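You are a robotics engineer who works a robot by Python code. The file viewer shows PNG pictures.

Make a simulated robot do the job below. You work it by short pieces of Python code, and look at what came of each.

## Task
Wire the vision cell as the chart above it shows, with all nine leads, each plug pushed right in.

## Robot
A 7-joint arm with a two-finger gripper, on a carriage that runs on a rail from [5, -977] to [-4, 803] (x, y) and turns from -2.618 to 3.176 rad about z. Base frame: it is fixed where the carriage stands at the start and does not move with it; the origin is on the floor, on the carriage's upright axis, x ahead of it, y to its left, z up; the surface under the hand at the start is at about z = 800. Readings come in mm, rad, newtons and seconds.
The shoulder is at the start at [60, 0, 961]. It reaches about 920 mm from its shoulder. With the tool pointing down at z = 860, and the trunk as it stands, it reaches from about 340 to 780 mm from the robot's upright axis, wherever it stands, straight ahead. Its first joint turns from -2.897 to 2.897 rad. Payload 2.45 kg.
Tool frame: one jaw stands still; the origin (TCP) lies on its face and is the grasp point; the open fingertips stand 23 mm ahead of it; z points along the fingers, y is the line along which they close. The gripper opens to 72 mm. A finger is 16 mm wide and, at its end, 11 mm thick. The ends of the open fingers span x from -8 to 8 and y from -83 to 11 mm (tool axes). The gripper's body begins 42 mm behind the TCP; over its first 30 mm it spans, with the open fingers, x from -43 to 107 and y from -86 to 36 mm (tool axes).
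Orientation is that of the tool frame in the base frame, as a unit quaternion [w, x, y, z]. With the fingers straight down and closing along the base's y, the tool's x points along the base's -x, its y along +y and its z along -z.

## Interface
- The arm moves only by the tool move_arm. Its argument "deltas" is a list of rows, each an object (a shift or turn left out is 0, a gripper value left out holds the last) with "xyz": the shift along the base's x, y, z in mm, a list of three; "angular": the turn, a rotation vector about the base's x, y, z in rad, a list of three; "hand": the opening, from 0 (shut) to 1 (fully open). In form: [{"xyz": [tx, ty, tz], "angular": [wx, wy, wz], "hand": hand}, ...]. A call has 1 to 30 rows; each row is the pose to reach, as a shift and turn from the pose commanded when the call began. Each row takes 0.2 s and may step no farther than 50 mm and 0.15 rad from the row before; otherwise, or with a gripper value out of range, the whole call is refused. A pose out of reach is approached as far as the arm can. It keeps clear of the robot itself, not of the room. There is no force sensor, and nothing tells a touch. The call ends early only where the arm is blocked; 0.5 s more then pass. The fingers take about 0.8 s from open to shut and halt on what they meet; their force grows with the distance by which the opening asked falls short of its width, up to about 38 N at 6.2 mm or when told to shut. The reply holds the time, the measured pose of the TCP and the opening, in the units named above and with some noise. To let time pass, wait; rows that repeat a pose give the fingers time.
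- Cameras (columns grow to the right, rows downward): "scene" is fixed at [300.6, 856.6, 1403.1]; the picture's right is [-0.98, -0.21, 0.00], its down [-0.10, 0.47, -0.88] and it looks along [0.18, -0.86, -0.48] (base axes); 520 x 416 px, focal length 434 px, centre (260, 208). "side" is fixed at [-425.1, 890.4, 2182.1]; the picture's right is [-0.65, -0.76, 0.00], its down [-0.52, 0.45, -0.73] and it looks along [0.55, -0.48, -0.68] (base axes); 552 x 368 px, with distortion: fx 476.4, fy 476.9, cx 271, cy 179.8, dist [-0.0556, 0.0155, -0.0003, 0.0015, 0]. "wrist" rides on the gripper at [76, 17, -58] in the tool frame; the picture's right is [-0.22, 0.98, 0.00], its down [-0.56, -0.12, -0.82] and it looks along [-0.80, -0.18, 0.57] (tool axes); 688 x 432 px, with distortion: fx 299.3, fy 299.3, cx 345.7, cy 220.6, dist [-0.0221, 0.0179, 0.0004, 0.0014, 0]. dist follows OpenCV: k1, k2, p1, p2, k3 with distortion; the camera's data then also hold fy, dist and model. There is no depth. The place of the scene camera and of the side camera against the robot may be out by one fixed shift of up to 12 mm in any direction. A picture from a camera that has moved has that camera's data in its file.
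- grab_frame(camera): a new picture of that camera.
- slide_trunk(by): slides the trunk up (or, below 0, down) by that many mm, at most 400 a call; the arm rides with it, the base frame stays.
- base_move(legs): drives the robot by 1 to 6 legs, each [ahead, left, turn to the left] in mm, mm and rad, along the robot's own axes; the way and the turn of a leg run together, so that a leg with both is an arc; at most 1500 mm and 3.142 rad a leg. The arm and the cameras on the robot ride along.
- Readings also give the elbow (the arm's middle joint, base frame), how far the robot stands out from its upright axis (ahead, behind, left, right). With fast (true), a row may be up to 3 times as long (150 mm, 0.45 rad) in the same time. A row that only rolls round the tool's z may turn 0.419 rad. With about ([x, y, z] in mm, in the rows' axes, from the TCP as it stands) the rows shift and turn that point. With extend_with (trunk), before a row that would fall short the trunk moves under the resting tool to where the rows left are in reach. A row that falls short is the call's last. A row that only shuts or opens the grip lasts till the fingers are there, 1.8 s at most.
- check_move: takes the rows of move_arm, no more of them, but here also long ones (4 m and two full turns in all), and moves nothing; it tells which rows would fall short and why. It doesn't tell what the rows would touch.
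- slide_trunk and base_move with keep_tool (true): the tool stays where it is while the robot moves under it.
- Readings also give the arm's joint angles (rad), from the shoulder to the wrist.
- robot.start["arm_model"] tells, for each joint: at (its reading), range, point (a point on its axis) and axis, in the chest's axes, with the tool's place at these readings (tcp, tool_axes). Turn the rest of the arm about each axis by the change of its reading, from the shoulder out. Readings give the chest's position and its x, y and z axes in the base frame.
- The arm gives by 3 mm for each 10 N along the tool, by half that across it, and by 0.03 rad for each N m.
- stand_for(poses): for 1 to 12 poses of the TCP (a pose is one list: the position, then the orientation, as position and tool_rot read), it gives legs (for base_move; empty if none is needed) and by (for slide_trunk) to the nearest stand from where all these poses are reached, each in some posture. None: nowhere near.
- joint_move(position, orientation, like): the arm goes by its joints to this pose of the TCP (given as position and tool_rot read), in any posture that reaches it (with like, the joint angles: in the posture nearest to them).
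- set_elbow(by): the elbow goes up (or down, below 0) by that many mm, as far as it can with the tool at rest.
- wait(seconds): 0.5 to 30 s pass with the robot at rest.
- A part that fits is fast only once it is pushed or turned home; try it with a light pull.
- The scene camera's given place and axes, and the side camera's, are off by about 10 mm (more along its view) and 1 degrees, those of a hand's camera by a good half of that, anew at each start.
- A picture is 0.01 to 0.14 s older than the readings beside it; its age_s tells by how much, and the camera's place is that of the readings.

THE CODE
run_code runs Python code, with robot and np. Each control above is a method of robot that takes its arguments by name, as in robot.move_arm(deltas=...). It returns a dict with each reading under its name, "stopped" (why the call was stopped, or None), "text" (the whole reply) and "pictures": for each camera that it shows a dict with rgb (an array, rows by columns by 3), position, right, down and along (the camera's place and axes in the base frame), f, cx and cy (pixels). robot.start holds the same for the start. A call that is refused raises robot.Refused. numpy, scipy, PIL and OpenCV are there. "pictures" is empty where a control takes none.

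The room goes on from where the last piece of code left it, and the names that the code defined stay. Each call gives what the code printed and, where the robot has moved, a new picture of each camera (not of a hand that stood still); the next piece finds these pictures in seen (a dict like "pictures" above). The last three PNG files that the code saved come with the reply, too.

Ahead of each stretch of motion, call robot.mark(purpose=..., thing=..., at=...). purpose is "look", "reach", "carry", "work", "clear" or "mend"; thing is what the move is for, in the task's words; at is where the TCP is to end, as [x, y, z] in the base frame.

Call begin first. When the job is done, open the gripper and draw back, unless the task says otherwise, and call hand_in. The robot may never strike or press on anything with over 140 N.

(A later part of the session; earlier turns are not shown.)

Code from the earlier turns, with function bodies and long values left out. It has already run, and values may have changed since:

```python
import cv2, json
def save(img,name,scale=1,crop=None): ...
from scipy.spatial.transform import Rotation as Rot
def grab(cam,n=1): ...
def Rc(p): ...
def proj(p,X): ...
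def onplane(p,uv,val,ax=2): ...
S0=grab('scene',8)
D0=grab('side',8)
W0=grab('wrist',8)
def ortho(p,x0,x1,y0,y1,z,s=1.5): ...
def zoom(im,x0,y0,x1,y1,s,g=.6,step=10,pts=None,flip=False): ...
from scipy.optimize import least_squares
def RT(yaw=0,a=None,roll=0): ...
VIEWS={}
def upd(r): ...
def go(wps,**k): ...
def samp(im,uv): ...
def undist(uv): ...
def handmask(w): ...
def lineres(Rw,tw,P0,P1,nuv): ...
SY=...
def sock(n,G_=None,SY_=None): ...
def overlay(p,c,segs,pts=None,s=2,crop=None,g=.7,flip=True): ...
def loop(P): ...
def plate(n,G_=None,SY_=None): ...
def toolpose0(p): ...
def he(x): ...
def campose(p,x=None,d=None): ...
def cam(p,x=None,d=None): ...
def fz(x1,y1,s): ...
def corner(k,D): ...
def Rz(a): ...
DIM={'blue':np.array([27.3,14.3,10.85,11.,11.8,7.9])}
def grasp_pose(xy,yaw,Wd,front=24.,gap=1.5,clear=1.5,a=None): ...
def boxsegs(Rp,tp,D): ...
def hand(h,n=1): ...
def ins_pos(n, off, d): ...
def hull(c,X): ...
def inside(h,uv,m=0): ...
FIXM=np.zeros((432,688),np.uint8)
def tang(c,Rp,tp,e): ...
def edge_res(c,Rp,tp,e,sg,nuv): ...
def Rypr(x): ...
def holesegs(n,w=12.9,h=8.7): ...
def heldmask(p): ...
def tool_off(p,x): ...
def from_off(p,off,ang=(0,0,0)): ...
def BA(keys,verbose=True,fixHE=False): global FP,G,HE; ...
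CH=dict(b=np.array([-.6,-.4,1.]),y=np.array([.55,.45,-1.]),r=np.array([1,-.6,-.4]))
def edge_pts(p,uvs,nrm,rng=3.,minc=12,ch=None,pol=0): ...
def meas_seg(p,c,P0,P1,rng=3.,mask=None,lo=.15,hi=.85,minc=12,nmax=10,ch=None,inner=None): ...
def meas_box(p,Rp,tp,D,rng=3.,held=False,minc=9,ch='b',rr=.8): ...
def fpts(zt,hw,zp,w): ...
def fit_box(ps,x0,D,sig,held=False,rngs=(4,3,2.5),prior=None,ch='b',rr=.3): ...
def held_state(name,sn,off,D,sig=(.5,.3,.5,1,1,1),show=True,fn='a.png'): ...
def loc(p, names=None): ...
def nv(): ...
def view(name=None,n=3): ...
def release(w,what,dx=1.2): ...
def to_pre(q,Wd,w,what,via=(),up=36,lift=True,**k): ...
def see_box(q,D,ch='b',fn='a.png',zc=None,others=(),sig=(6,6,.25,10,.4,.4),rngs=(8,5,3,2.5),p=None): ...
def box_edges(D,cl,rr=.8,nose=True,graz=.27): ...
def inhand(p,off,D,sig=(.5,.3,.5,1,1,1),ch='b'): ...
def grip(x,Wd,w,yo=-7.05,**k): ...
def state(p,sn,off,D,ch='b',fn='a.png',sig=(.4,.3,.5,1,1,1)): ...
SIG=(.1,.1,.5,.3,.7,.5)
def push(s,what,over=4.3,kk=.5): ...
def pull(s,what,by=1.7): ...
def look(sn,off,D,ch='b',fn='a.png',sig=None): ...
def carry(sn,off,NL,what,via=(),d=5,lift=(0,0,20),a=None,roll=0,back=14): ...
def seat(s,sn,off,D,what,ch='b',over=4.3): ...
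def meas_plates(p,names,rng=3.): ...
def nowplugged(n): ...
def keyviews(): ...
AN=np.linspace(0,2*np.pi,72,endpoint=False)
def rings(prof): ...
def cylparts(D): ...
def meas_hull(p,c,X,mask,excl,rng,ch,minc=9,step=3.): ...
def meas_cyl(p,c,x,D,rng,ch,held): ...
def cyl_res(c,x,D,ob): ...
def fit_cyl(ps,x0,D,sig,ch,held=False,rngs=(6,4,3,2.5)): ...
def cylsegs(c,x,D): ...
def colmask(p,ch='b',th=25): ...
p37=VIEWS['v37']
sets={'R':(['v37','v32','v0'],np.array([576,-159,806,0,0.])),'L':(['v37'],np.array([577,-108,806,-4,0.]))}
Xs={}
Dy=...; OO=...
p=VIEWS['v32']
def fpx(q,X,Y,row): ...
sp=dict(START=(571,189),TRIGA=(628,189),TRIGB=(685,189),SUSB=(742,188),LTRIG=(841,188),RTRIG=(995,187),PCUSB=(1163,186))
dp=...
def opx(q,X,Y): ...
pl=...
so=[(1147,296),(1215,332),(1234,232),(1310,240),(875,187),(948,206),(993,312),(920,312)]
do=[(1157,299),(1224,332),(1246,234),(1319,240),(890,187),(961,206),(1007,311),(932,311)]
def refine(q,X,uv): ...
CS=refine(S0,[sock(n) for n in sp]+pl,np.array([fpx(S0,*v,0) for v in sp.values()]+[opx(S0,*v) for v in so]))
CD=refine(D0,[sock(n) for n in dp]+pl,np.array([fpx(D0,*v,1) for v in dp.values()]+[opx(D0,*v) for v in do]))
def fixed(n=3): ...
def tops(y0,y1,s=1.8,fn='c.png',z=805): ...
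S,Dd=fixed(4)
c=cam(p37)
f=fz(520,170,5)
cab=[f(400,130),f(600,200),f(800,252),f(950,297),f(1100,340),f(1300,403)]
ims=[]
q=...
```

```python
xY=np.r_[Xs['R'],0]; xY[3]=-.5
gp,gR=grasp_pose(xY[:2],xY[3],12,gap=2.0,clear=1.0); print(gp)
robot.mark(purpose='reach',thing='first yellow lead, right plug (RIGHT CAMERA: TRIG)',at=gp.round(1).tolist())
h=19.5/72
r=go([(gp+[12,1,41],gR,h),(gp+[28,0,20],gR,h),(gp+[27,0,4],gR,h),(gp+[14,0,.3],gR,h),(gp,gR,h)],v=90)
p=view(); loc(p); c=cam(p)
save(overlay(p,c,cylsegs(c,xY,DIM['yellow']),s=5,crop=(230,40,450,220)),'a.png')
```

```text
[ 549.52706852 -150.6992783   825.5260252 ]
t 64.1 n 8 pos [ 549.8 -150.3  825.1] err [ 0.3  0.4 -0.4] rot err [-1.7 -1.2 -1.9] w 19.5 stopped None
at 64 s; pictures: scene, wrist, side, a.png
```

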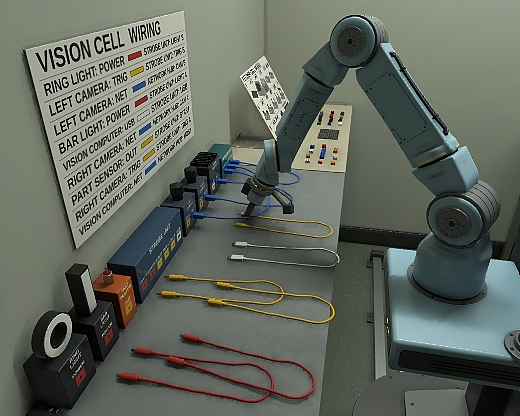

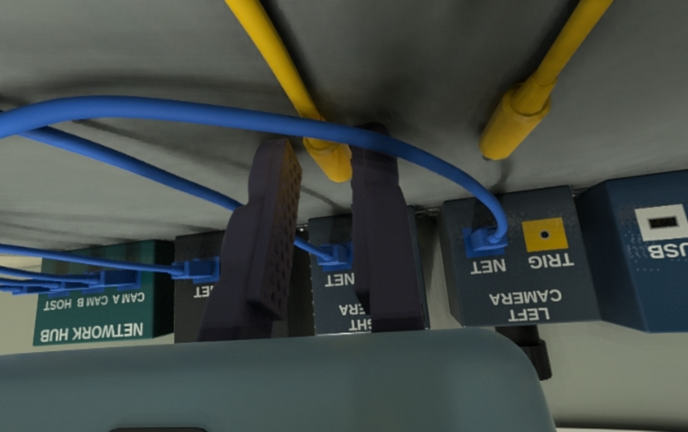

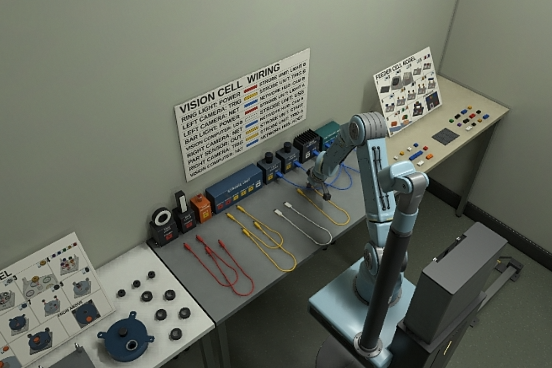

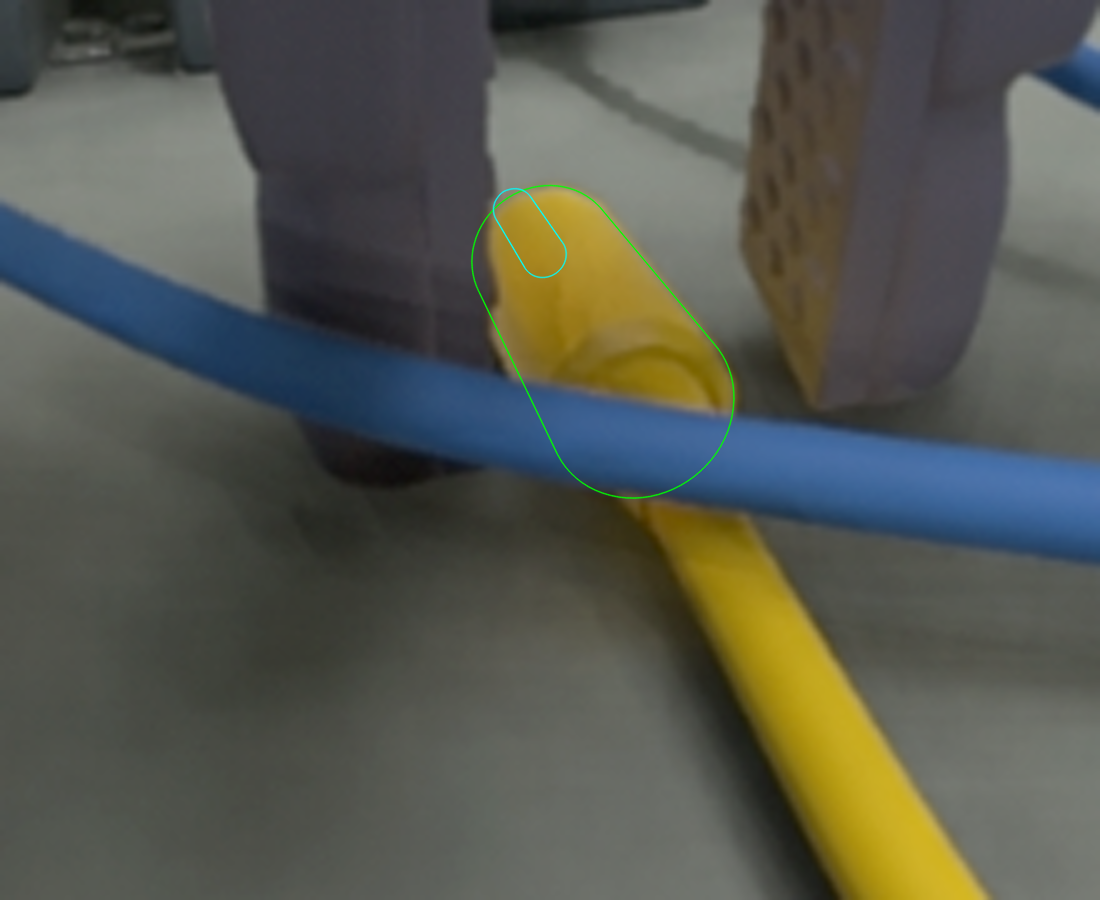

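```python
def inhand_c(p,off,D,ch,sig=(.15,.4,.6,.7,1.5),rngs=(4,3,2.5)):
    x,O,sd,m,n=fit_cyl([p],from_off(p,off),D,sig,ch,True,rngs); o=tool_off(p,x); print(p.get('name'),'off',o[0].round(2),o[1].round(1),round(m,2),n,'sd',sd.round(2)); return x,O,o
def circ(n,r):
    c=sock(n); return [(a,b,(255,0,0)) for a,b in loop([c+[0,r*np.cos(t),r*np.sin(t)] for t in np.linspace(0,2*np.pi,17)[:-1]])]
_state=state
def state(p,sn,off,D,ch='b',fn='a.png',sig=None):
    if ch in 'bw': return _state(p,sn,off,D,ch,fn,sig or SIG)
    x,O,o=inhand_c(p,off,D,ch); tip=x[:3]+Rypr(x[3:])@[D[2],0,0]; df=sock(sn)-tip; tc=campose(p)[3]-p['cp']; c=cam(p)
    print('plug yp',x[3:5].round(1),'socket-tip',df.round(2),'gap',round(sock(sn)[0]-x[0],2),'tool-cmd',tc.round(2))
    if fn: save(np.hstack([overlay(p,c,[],s=6,crop=(285,95,375,215)),overlay(p,c,circ(sn,D[3]+.45)+loop(plate(sn))+cylsegs(c,x,D),np.concatenate([o[0] for o in O[0]]),s=6,crop=(285,95,375,215))]),fn)
    return dict(x=x,df=df,tc=tc,off=o[0],gap=sock(sn)[0]-x[0],t=campose(p)[3])
Dy=DIM['yellow']
p['cmask']=colmask(p)
xY2=fit_cyl([p,p37,VIEWS['v32']],xY,Dy,(2,2,.3,3,.4),'y',rngs=(3,2.5))[0]; print(xY2.round(2))
hand(0)
p=view(); heldmask(p); loc(p); off=tool_off(p,xY2)[0]; print(off); off[1]=-6.2
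p['cmask']=colmask(p); inhand_c(p,off,Dy,'y')
r=carry('RTRIG',off,13.9,'first yellow lead, right plug to RIGHT CAMERA: TRIG',lift=(14,0,6),via=[(np.array([600,-148,846]),RT(0),None)],back=12)
p=view(); heldmask(p); loc(p)
s=state(p,'RTRIG',off,Dy,'y')
```

```text
[ 573.58 -159.04  806.65   -1.18    1.17    0.  ]
t 64.8 n 1 pos [ 549.7 -150.3  825.1] err [ 0.2  0.4 -0.4] rot err [-1.3 -1.2 -3.9] w 9.9 stopped None
[ 24.14972047  -8.17573861 -18.84807598]
v39 off [ 24.16  -5.77 -19.05] [-0.5  0.3  0. ] 0.15 21 sd [0.15 0.15 0.18 0.51 0.94]
t 66.2 n 5 pos [ 641.6 -144.3  850.1] err [ 0.3  0.5 -0.8] rot err [-3.3  0.7  0.2] w 9.9 stopped None
v40 off [ 24.11  -5.72 -19.13] [-0.1 -0.6  0.3] 0.26 27 sd [0.17 0.24 0.19 0.53 0.7 ]
plug yp [ 0.1 -0.6] socket-tip [ 5.   -0.96  0.29] gap 18.9 tool-cmd [ 0.02  0.49 -0.19]
at 67 s; pictures: scene, wrist, side, a.png
```

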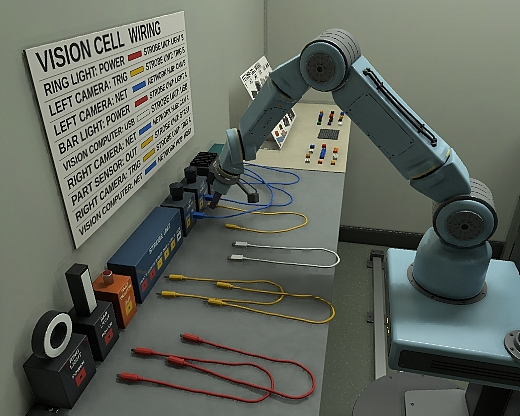

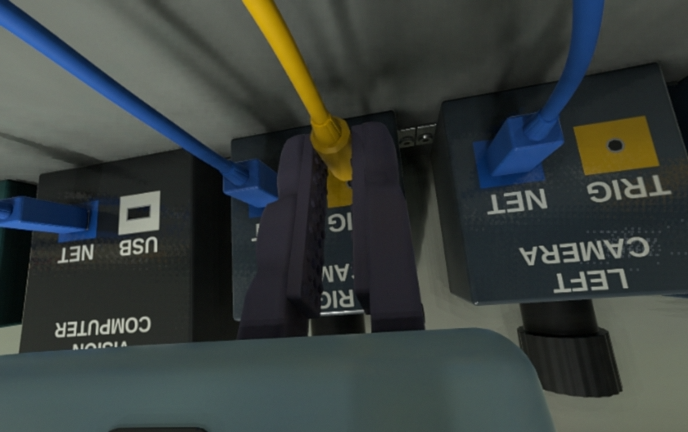

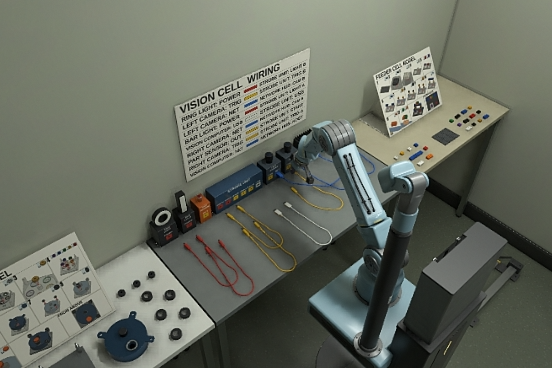

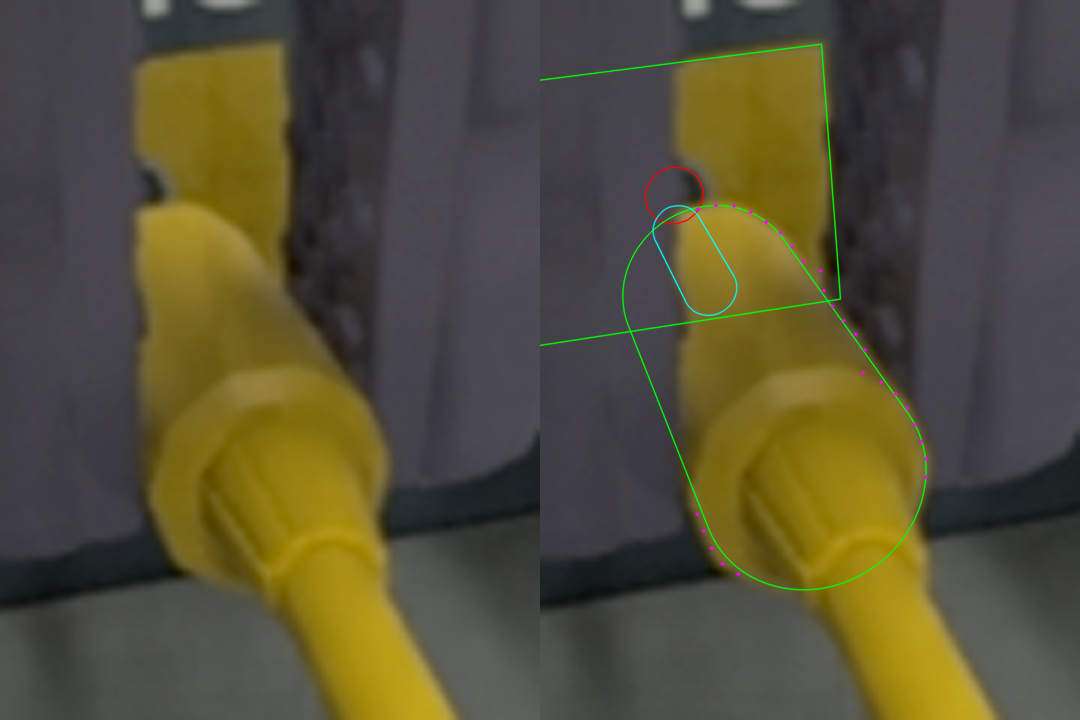

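```python
off=s['off'].copy(); off[0]=24.15
s['df'][1]-=.1
s2=seat(s,'RTRIG',off,Dy,'yellow plug in RIGHT CAMERA: TRIG','y')
tops(-300,180,1.5)
```

```text
t 68.5 n 7 pos [ 660.2 -145.   851.2] err [-4.4  0.5  0.1] rot err [-4.4  7.  -4.1] w 9.9 stopped None
v41 off [ 24.12  -5.74 -19.17] [-0.2 -1.1  0.2] 0.16 27 sd [0.16 0.18 0.17 0.45 0.7 ]
plug yp [-0.  -0.9] socket-tip [-13.7    0.1   -0.54] gap 0.2 tool-cmd [-4.42  0.16  0.53]
t 69.1 n 2 pos [ 660.  -145.1  851. ] err [ 1.6  0.4 -0.1] rot err [-0.9 -1.2 -1.3] w 9.9 stopped None
v42 off [ 24.12  -5.86 -19.18] [-0.5 -1.4  0.1] 0.23 27 sd [0.16 0.14 0.17 0.43 0.86]
plug yp [-0.3 -1.5] socket-tip [-13.67   0.28  -0.62] gap 0.22 tool-cmd [1.56 0.11 0.36]
moved under pull 0.02
at 69 s; pictures: scene, wrist, side, a.png, c.png
```

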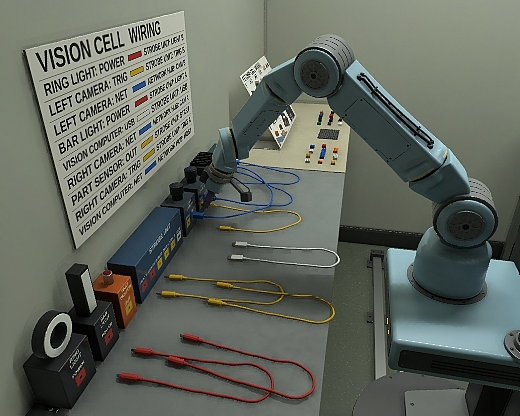

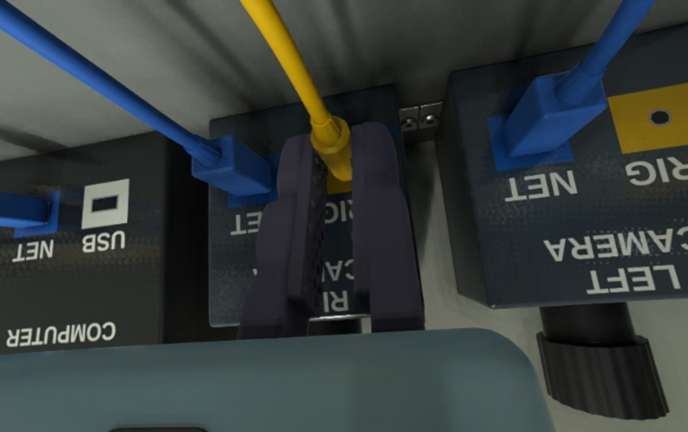

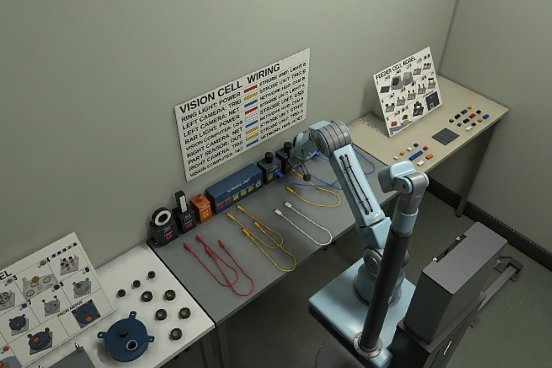

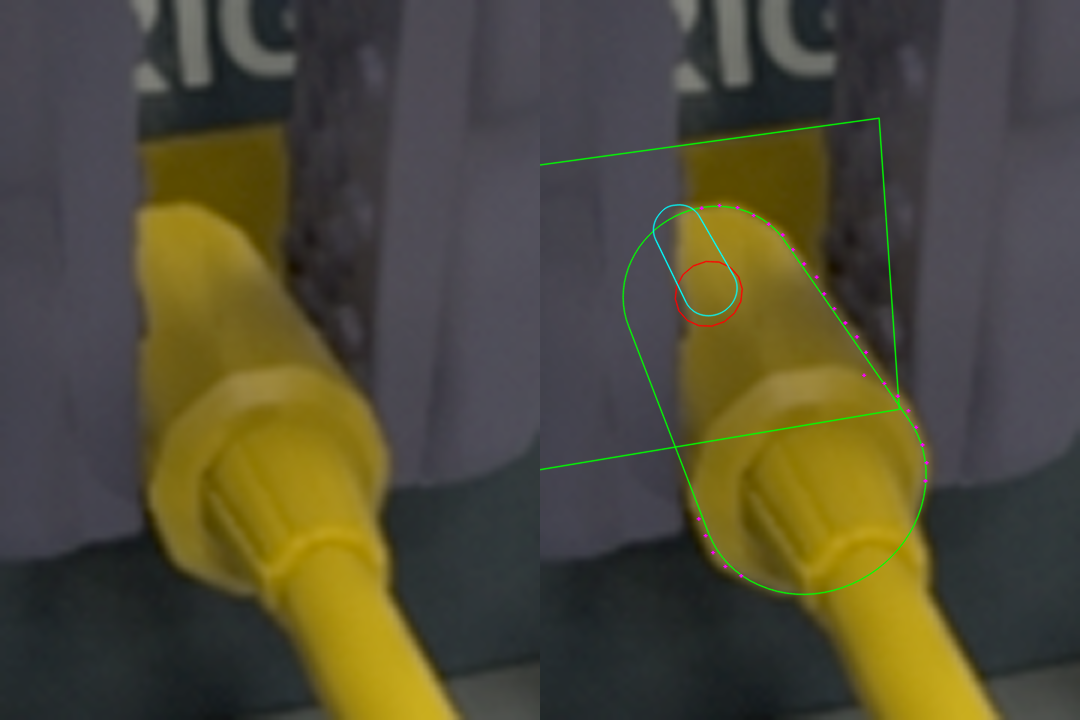

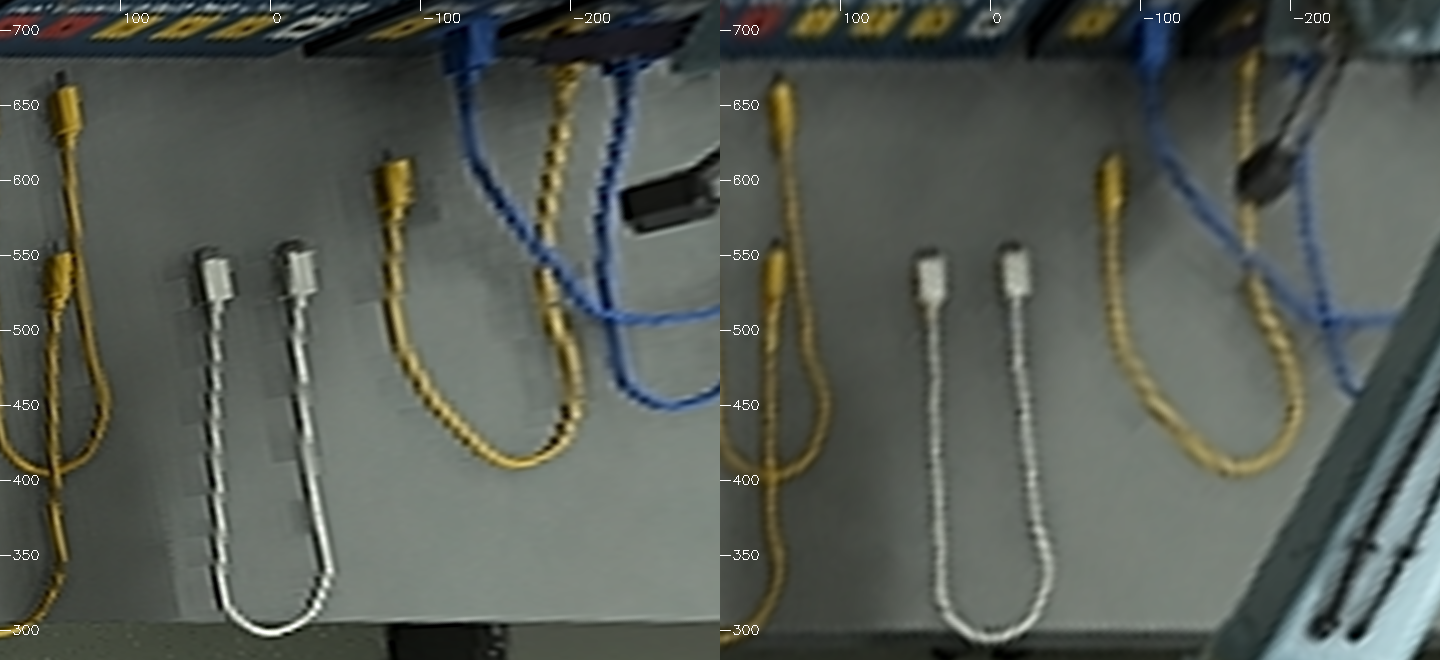

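```python
nowplugged('RTRIG')
release(17.5,'yellow plug in RIGHT CAMERA: TRIG')
q=(548,39,2)
r=to_pre(q,17,27,'white lead, left plug (STROBE UNIT: USB)',via=[(np.array([590,-70,884]),RT(0),None)],up=38)
p=view(); loc(p); pW=p
save(zoom(p['rgb'],150,10,400,160,6,.9,flip=True),'a.png')
```

```text
t 72.0 n 9 pos [506.6  47.8 861.7] err [-1.   0.2  1.2] rot err [-1.4 -5.2 -0.4] w 27.3 stopped None
at 72 s; pictures: scene, wrist, side, a.png
```

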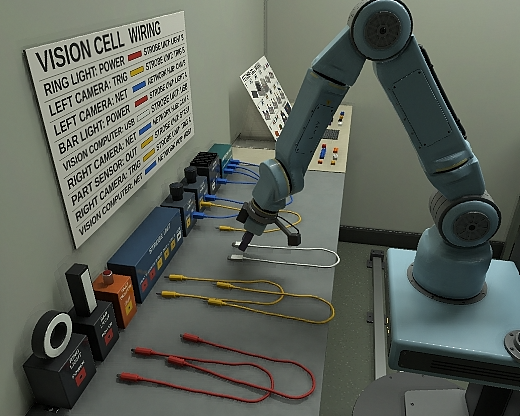

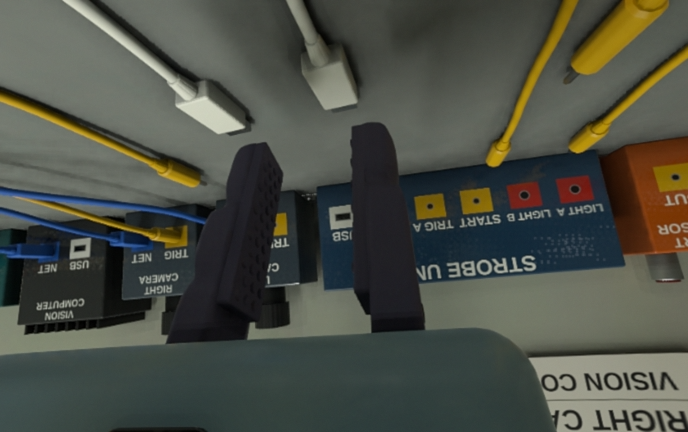

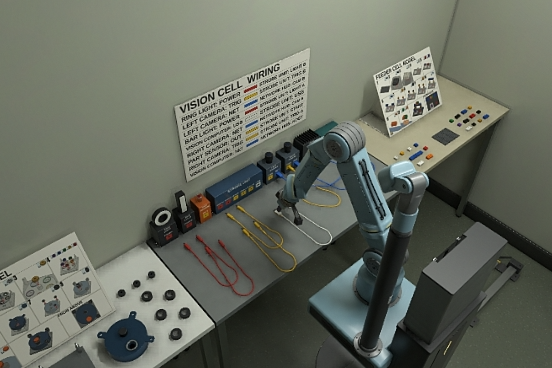

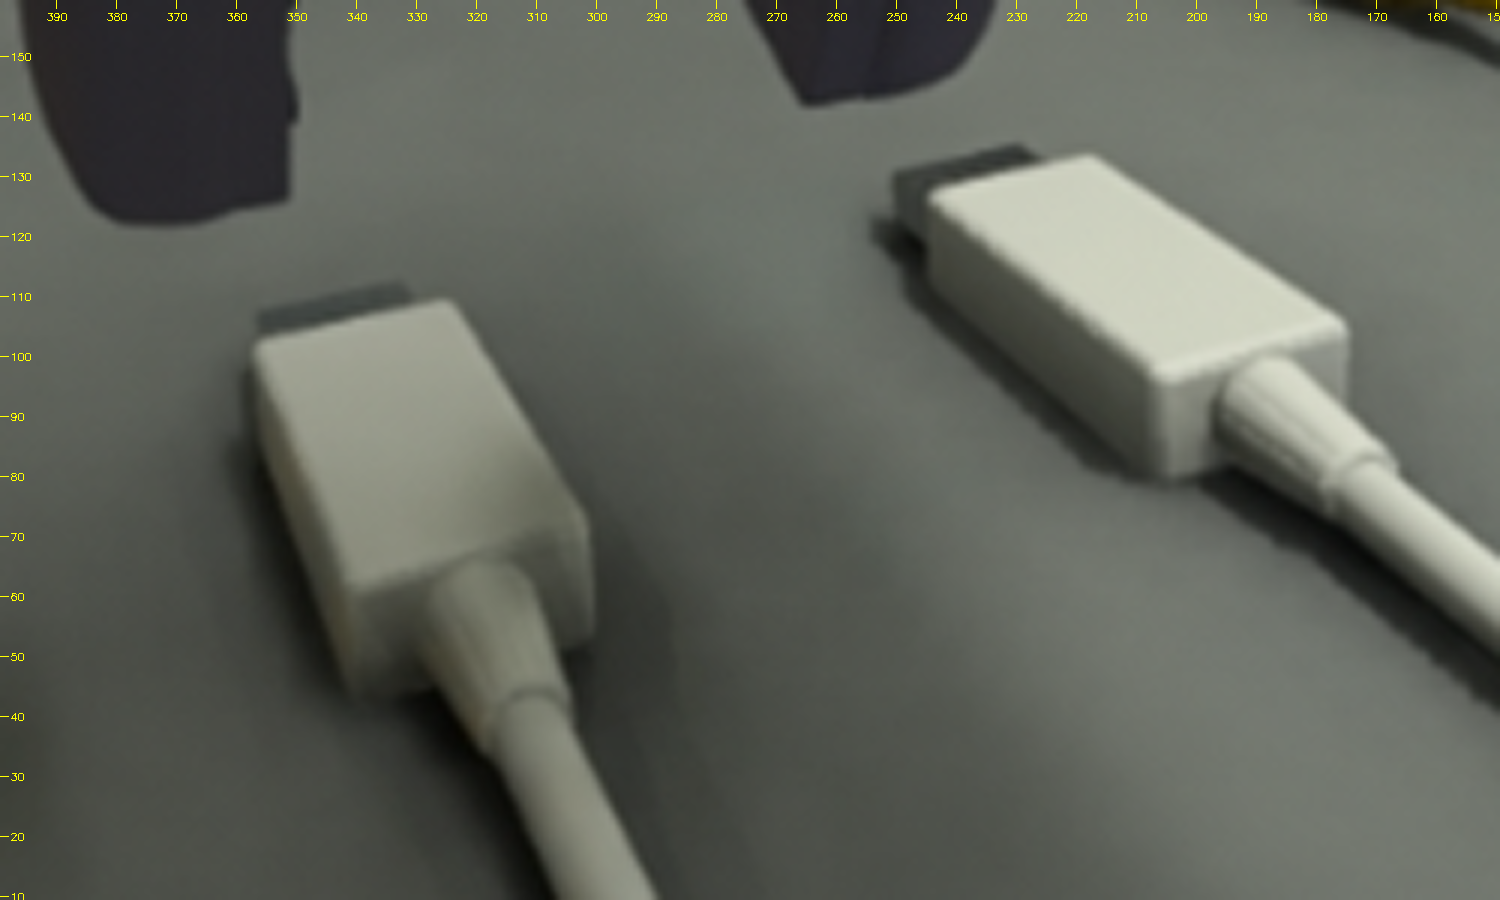

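```python
NM=list(SY)
def rebuild(v=1):
    ks=keyviews()
    for it in range(2):
        for k in ks[-6:]: meas_plates(VIEWS[k],NM,3.5 if it==0 else 2.5)
        BA(ks,v if it else False,fixHE=True)
rebuild()
o={'WL':dict(TFL=(251,344),TFR=(452,295),TRL=(350,592),TRR=(590,515),BRL=(355,704),BRR=(596,640),nTL=(254,314),nTR=(404,281)),
'WR':dict(TFL=(926,192),TFR=(1094,152),TRL=(1158,380),TRR=(1352,322),BRL=(1160,485),BFL=(927,280),nTL=(890,172),nTR=(1022,143),nBL=(892,215))}
f=fz(400,160,6); c=cam(pW)
def res(x):
    out=[]
    for i,(n,cs) in enumerate(o.items()):
        q=x[7+3*i:10+3*i]
        for k,uv in cs.items(): out.append(proj(c,Rz(q[2])@corner(k,x[:6])+[q[0],q[1],x[6]+x[2]/2])[0]-f(*uv))
    return np.concatenate(out+[[(x[6]-800.3)*10]])
s_=least_squares(res,[30,16,9,12,12,4.5,800.3,548,39,0,550,-17,0]); print(s_.x.round(2)); print(s_.fun[:-1].round(1).reshape(-1,2).T)
z=s_.x; DIM['white']=z[:6].copy(); CH['w']=CH['l']
xWL=see_box(z[7:10],DIM['white'],'w',p=pW,zc=800.3+z[2]/2,rngs=(2.5,2),fn='a.png')
xWR=see_box(z[10:13],DIM['white'],'w',p=pW,zc=800.3+z[2]/2,rngs=(2.5,2),fn='b.png')
p=VIEWS['v29'];save(zoom(p['rgb'],570,95,675,175,9,.7,flip=True),'c.png')
```

```text
HE [-0.0015  0.0056 -0.0036 -9.908  -6.1463  3.1572] FP [-30.96   7.45  22.76  73.03]
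{'x0': (683.4472, 0.1957), 'sl': (-0.0055, 0.0005), 'z0': (832.1145, 0.1282), 'S': (23.9044, 0.0299), 'Sz': (19.9104, 0.0299), 'zs': (0.0004, 0.0003), 'br': (-0.2568, 0.062), 'by': (-0.0539, 0.0261), 'bw': (-0.027, 0.0259), 'bb': (-0.0332, 0.0215)}
{'RING': 437.6, 'BAR': 350.2, 'SENS': 273.74, 'LIGHTA': 205.16, 'LIGHTB': 167.27, 'START': 129.45, 'TRIGA': 91.54, 'TRIGB': 53.56, 'SUSB': 15.64, 'LTRIG': -49.23, 'LNET': -87.14, 'RTRIG': -151.04, 'RNET': -189.01, 'PCUSB': -261.99, 'PCNET': -299.97, 'CAMA': -375.96, 'CAMB': -413.99, 'HOST': -451.95}
v43 281 med 0.08 d [-0.2  -0.92 -0.32 -0.26 -0.38  0.95]
[ 27.6   15.68   8.13   7.46  12.67   3.83 800.3  546.9   40.26   5.24 551.72 -15.84   5.2 ]
[[ 0.2  0.3  0.6 -0.2 -0.4 -0.5  0.4 -0.2  0.2  0.5 -0.1 -0.2  0.2 -0.1 -0.4  0.2 -0.2]
 [ 0.2 -0.4  1.  -1.2 -0.1  0.4  0.1  0.3  0.  -0.3  0.7 -0.4  0.1 -0.5 -0.1 -0.1  0.2]]
v43 plug [547.02  40.12 804.39   4.76  -0.24   0.24] sd [0.36 0.14 0.22 0.36 0.36 0.45] fit 0.13 63 d [-0.2 -0.9 -0.3 -0.3 -0.4  0.9]
v43 plug [552.03 -15.87 804.34   5.09  -0.11   0.01] sd [0.37 0.22 0.22 0.54 0.32 0.38] fit 0.07 58 d [-0.2 -0.9 -0.3 -0.3 -0.4  0.9]
at 72 s; pictures: a.png, b.png, c.png
```

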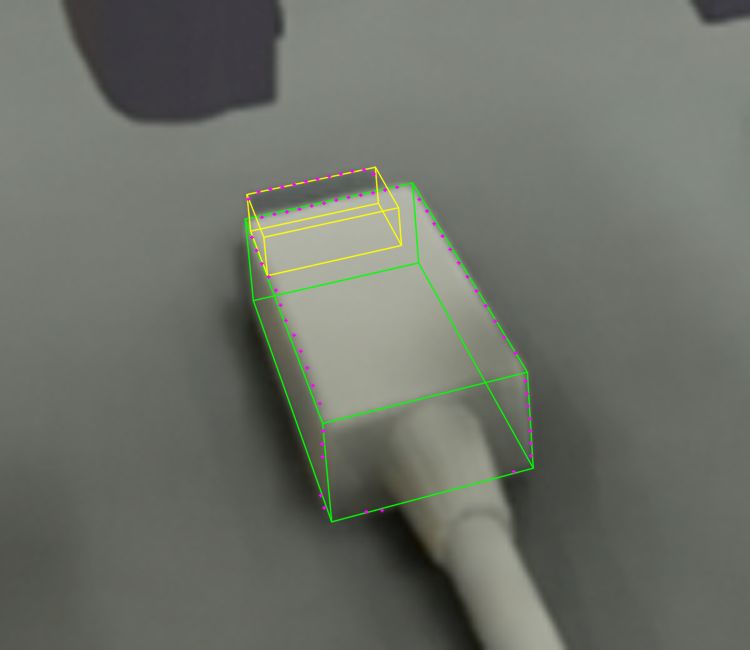

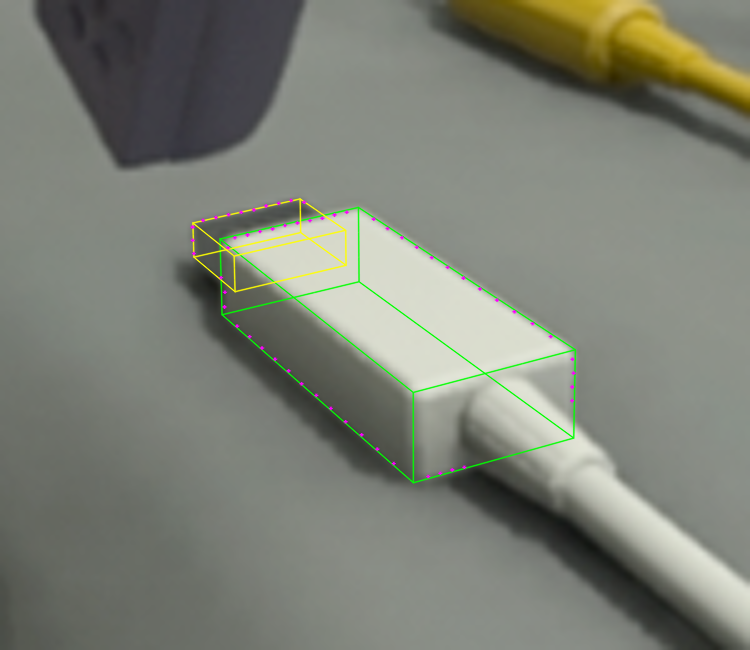

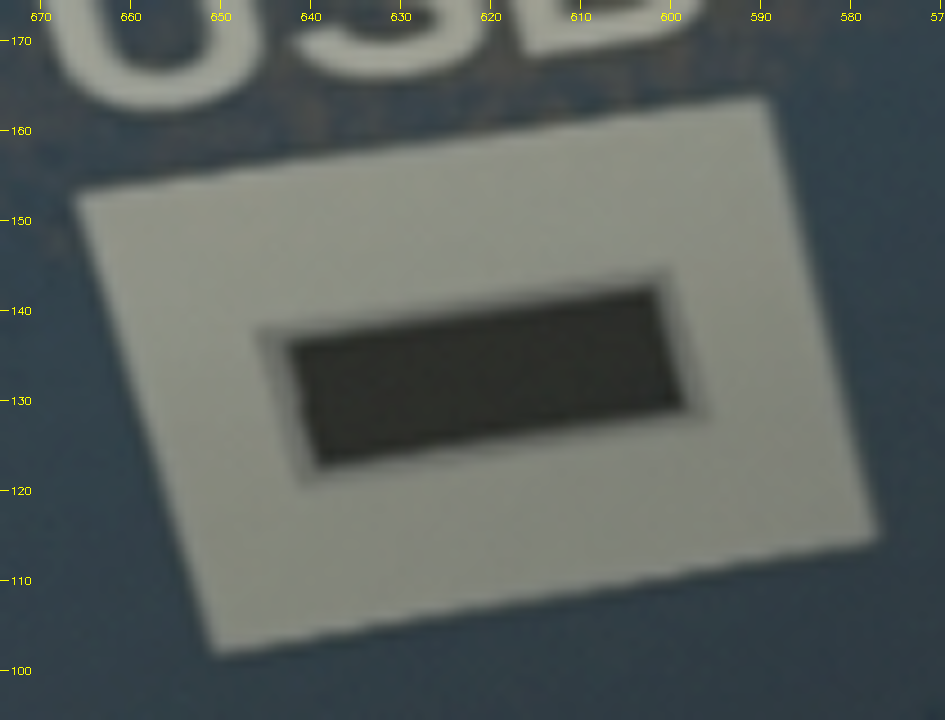

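```python
Dw=DIM['white']
gp,gR=grasp_pose(xWL[:2],xWL[3],15.7,clear=.8,gap=1.8)
go([(gp-gR[:,2]*12,gR,23/72.),(gp,gR,23/72.)],v=90)
pg=view(); loc(pg)
x=see_box(xWL[[0,1,3]],Dw,'w',p=pg,others=[pW],zc=804.35,sig=(3,3,1,5,.4,.4),rngs=(3,2.5,2),fn='b.png')
hand(0)
p=view(); heldmask(p); loc(p); off=tool_off(p,x)[0]; print(off); off[1]=-8.2
xx,O,o=inhand(p,off,Dw,(.1,.4,.5,.3,.7,.5),'w'); off[1]=o[0][1]
r=carry('SUSB',off,7.6,'white lead, left plug to STROBE UNIT: USB',lift=(6,0,18),back=14)
p=view(); heldmask(p); loc(p)
s=state(p,'SUSB',off,Dw,'w')
```

```text
t 73.3 n 5 pos [521.2  48.8 826.6] err [-1.1  1.1  1.3] rot err [-1.2 -1.7 -3.4] w 23.0 stopped None
v44 plug [546.07  40.2  804.98   4.27  -0.23   0.19] sd [0.33 0.13 0.18 0.29 0.31 0.41] fit 0.18 102 d [-0.7 -0.5 -1.9  0.8 -0.6  0.6]
t 74.1 n 1 pos [521.1  48.7 826.7] err [-1.2  1.   1.4] rot err [-1.2 -1.7 -3.4] w 14.7 stopped None
[ 22.70573026  -9.19355066 -21.91744813]
v45 off [ 22.71  -7.89 -21.87] [-0.5 -0.8 -0. ] 0.09 40
t 75.9 n 7 pos [646.8  23.4 853.5] err [-1.3 -0.1 -0.5] rot err [-4.6  3.1  6. ] w 14.7 stopped None
v46 off [ 22.74  -7.8  -21.88] [-0.2 -0.2  0.2] 0.12 42
plug ypr [ 0.4 -0.  -0.1] socket-tip [ 5.87 -0.07 -0.44] gap 13.33 tool-cmd [-0.79 -0.21  0.43]
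at 76 s; pictures: scene, wrist, side, b.png, a.png
```

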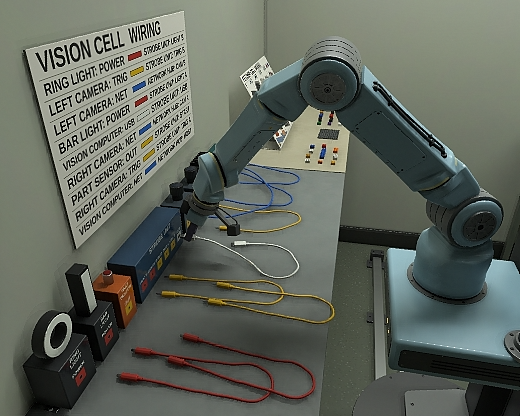

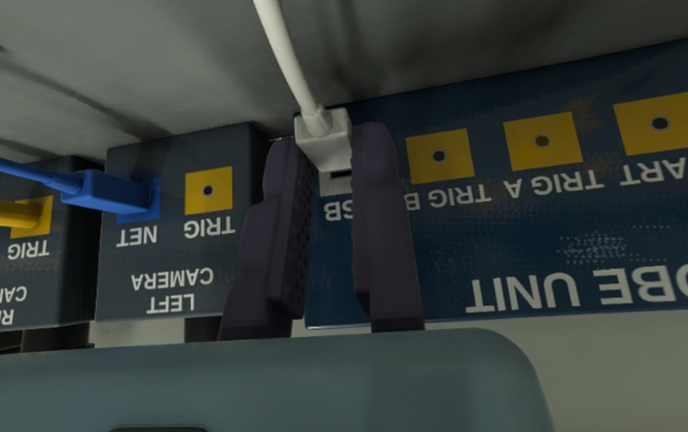

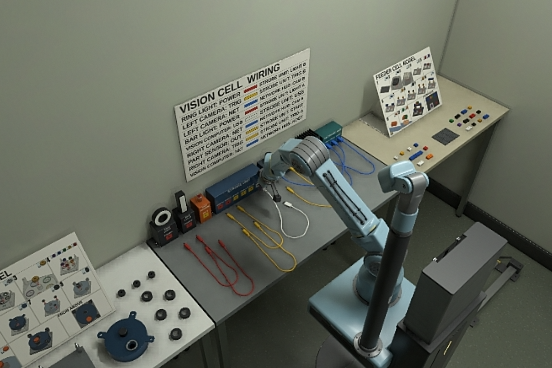

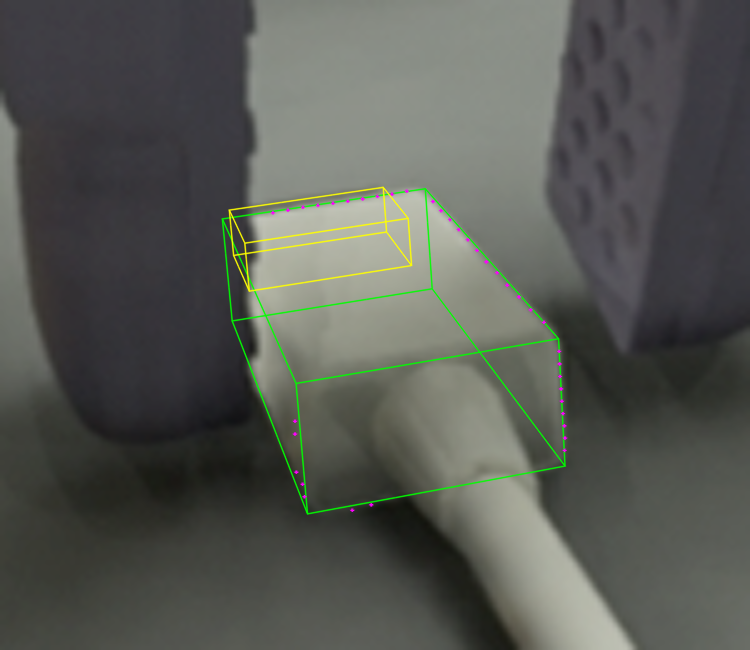

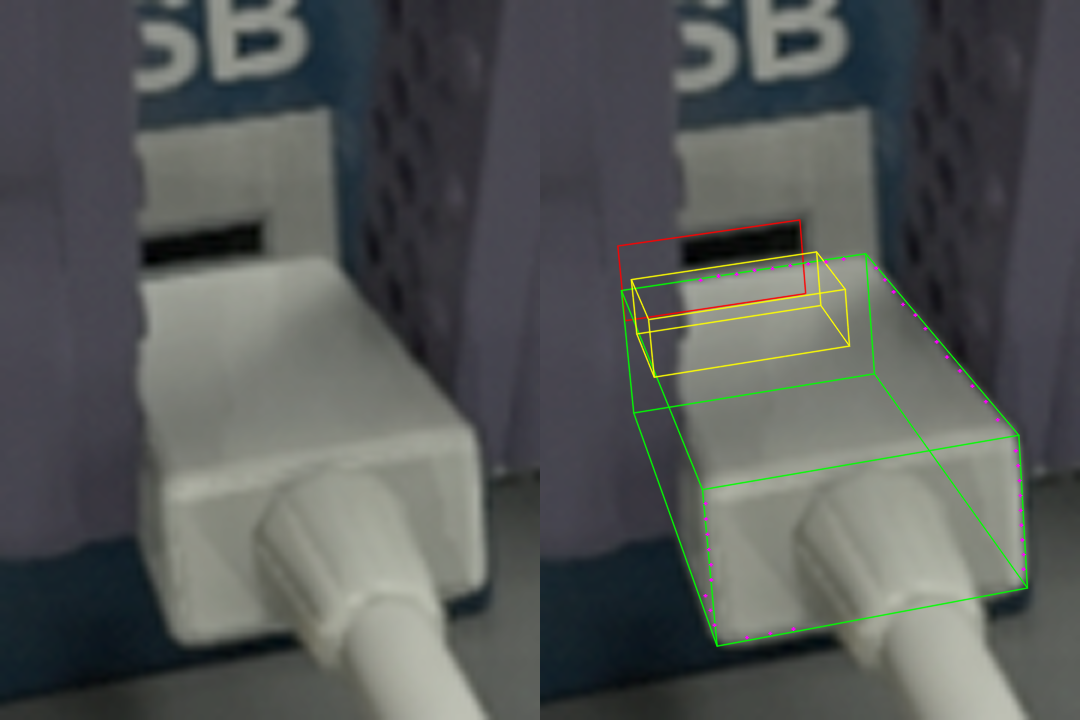

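```python
s2=seat(s,'SUSB',off,Dw,'white plug in STROBE UNIT: USB','w')
tops(-300,180,1.5)
```

```text
t 77.6 n 7 pos [661.9  25.4 854.7] err [-3.   2.   0.9] rot err [ 2.6 13.3  1.5] w 14.7 stopped None
v47 off [ 22.74  -7.83 -21.96] [-0.2 -0.1  0.1] 0.14 42
plug ypr [0.2 0.5 0.2] socket-tip [-7.23  0.07 -0.22] gap 0.23 tool-cmd [-4.34 -0.23  0.78]
t 78.2 n 2 pos [661.6  25.3 854.4] err [2.7 1.9 0.6] rot err [-0.2  0.7  5. ] w 14.7 stopped None
v48 off [ 22.74  -7.83 -21.96] [-0.2 -0.1  0.2] 0.14 42
plug ypr [ 0.4 -0.   0.1] socket-tip [-7.25  0.06 -0.25] gap 0.21 tool-cmd [ 1.5  -0.27  0.52]
moved under pull -0.02
at 78 s; pictures: scene, wrist, side, a.png, c.png
```

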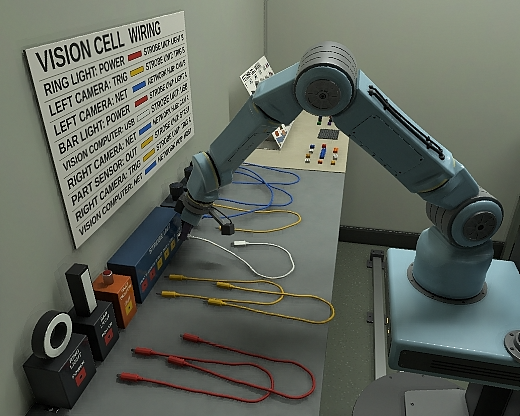

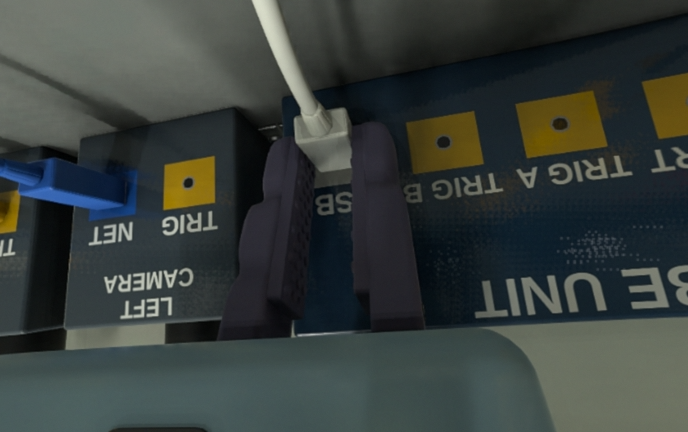

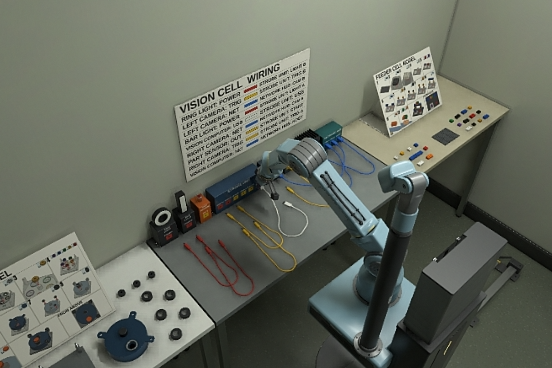

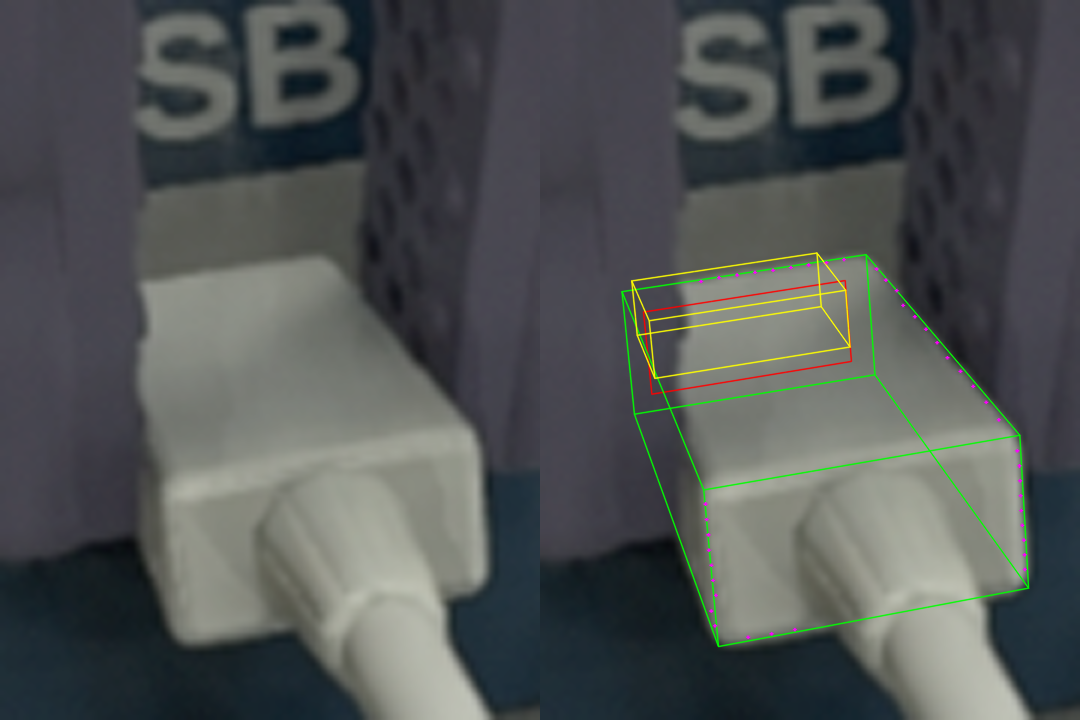

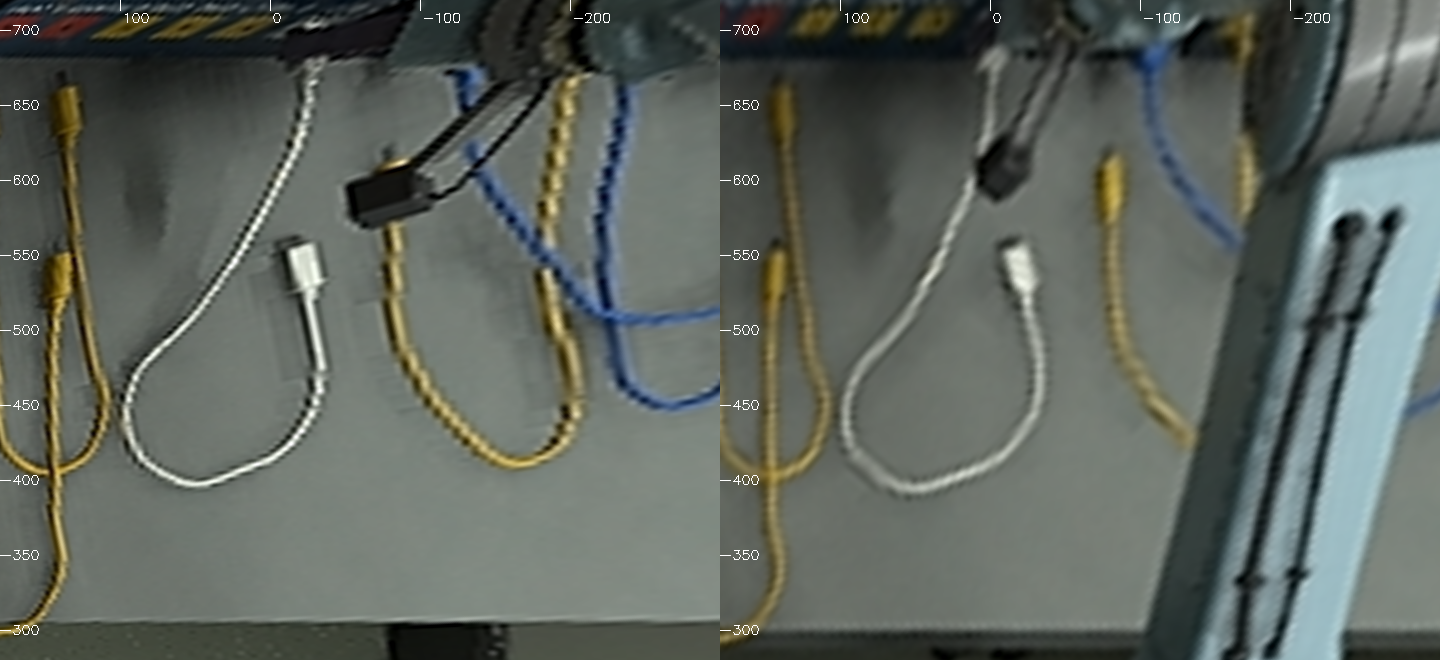

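```python
nowplugged('SUSB')
release(21.5,'white plug in STROBE UNIT: USB')
q=(553,-17,13)
r=to_pre(q,15.7,23,'white lead, right plug (VISION COMPUTER: USB)',via=[(np.array([580,0,876]),RT(6),None)])
x=see_box(q,Dw,'w',zc=804.6,sig=(6,6,.4,10,.4,.4),rngs=(8,6,4,3,2))
```

```text
t 81.0 n 7 pos [512.2 -16.5 859. ] err [-0.5  0.2  0.3] rot err [-2.9  1.7 -1.6] w 22.6 stopped None
v49 plug [556.56 -15.11 803.71  17.14   0.18   0.21] sd [0.87 0.15 0.5  0.38 0.41 0.45] fit 0.25 61 d [-1.1  0.4 -0.2  0.1  0.2  0.1]
at 81 s; pictures: scene, wrist, side, a.png
```

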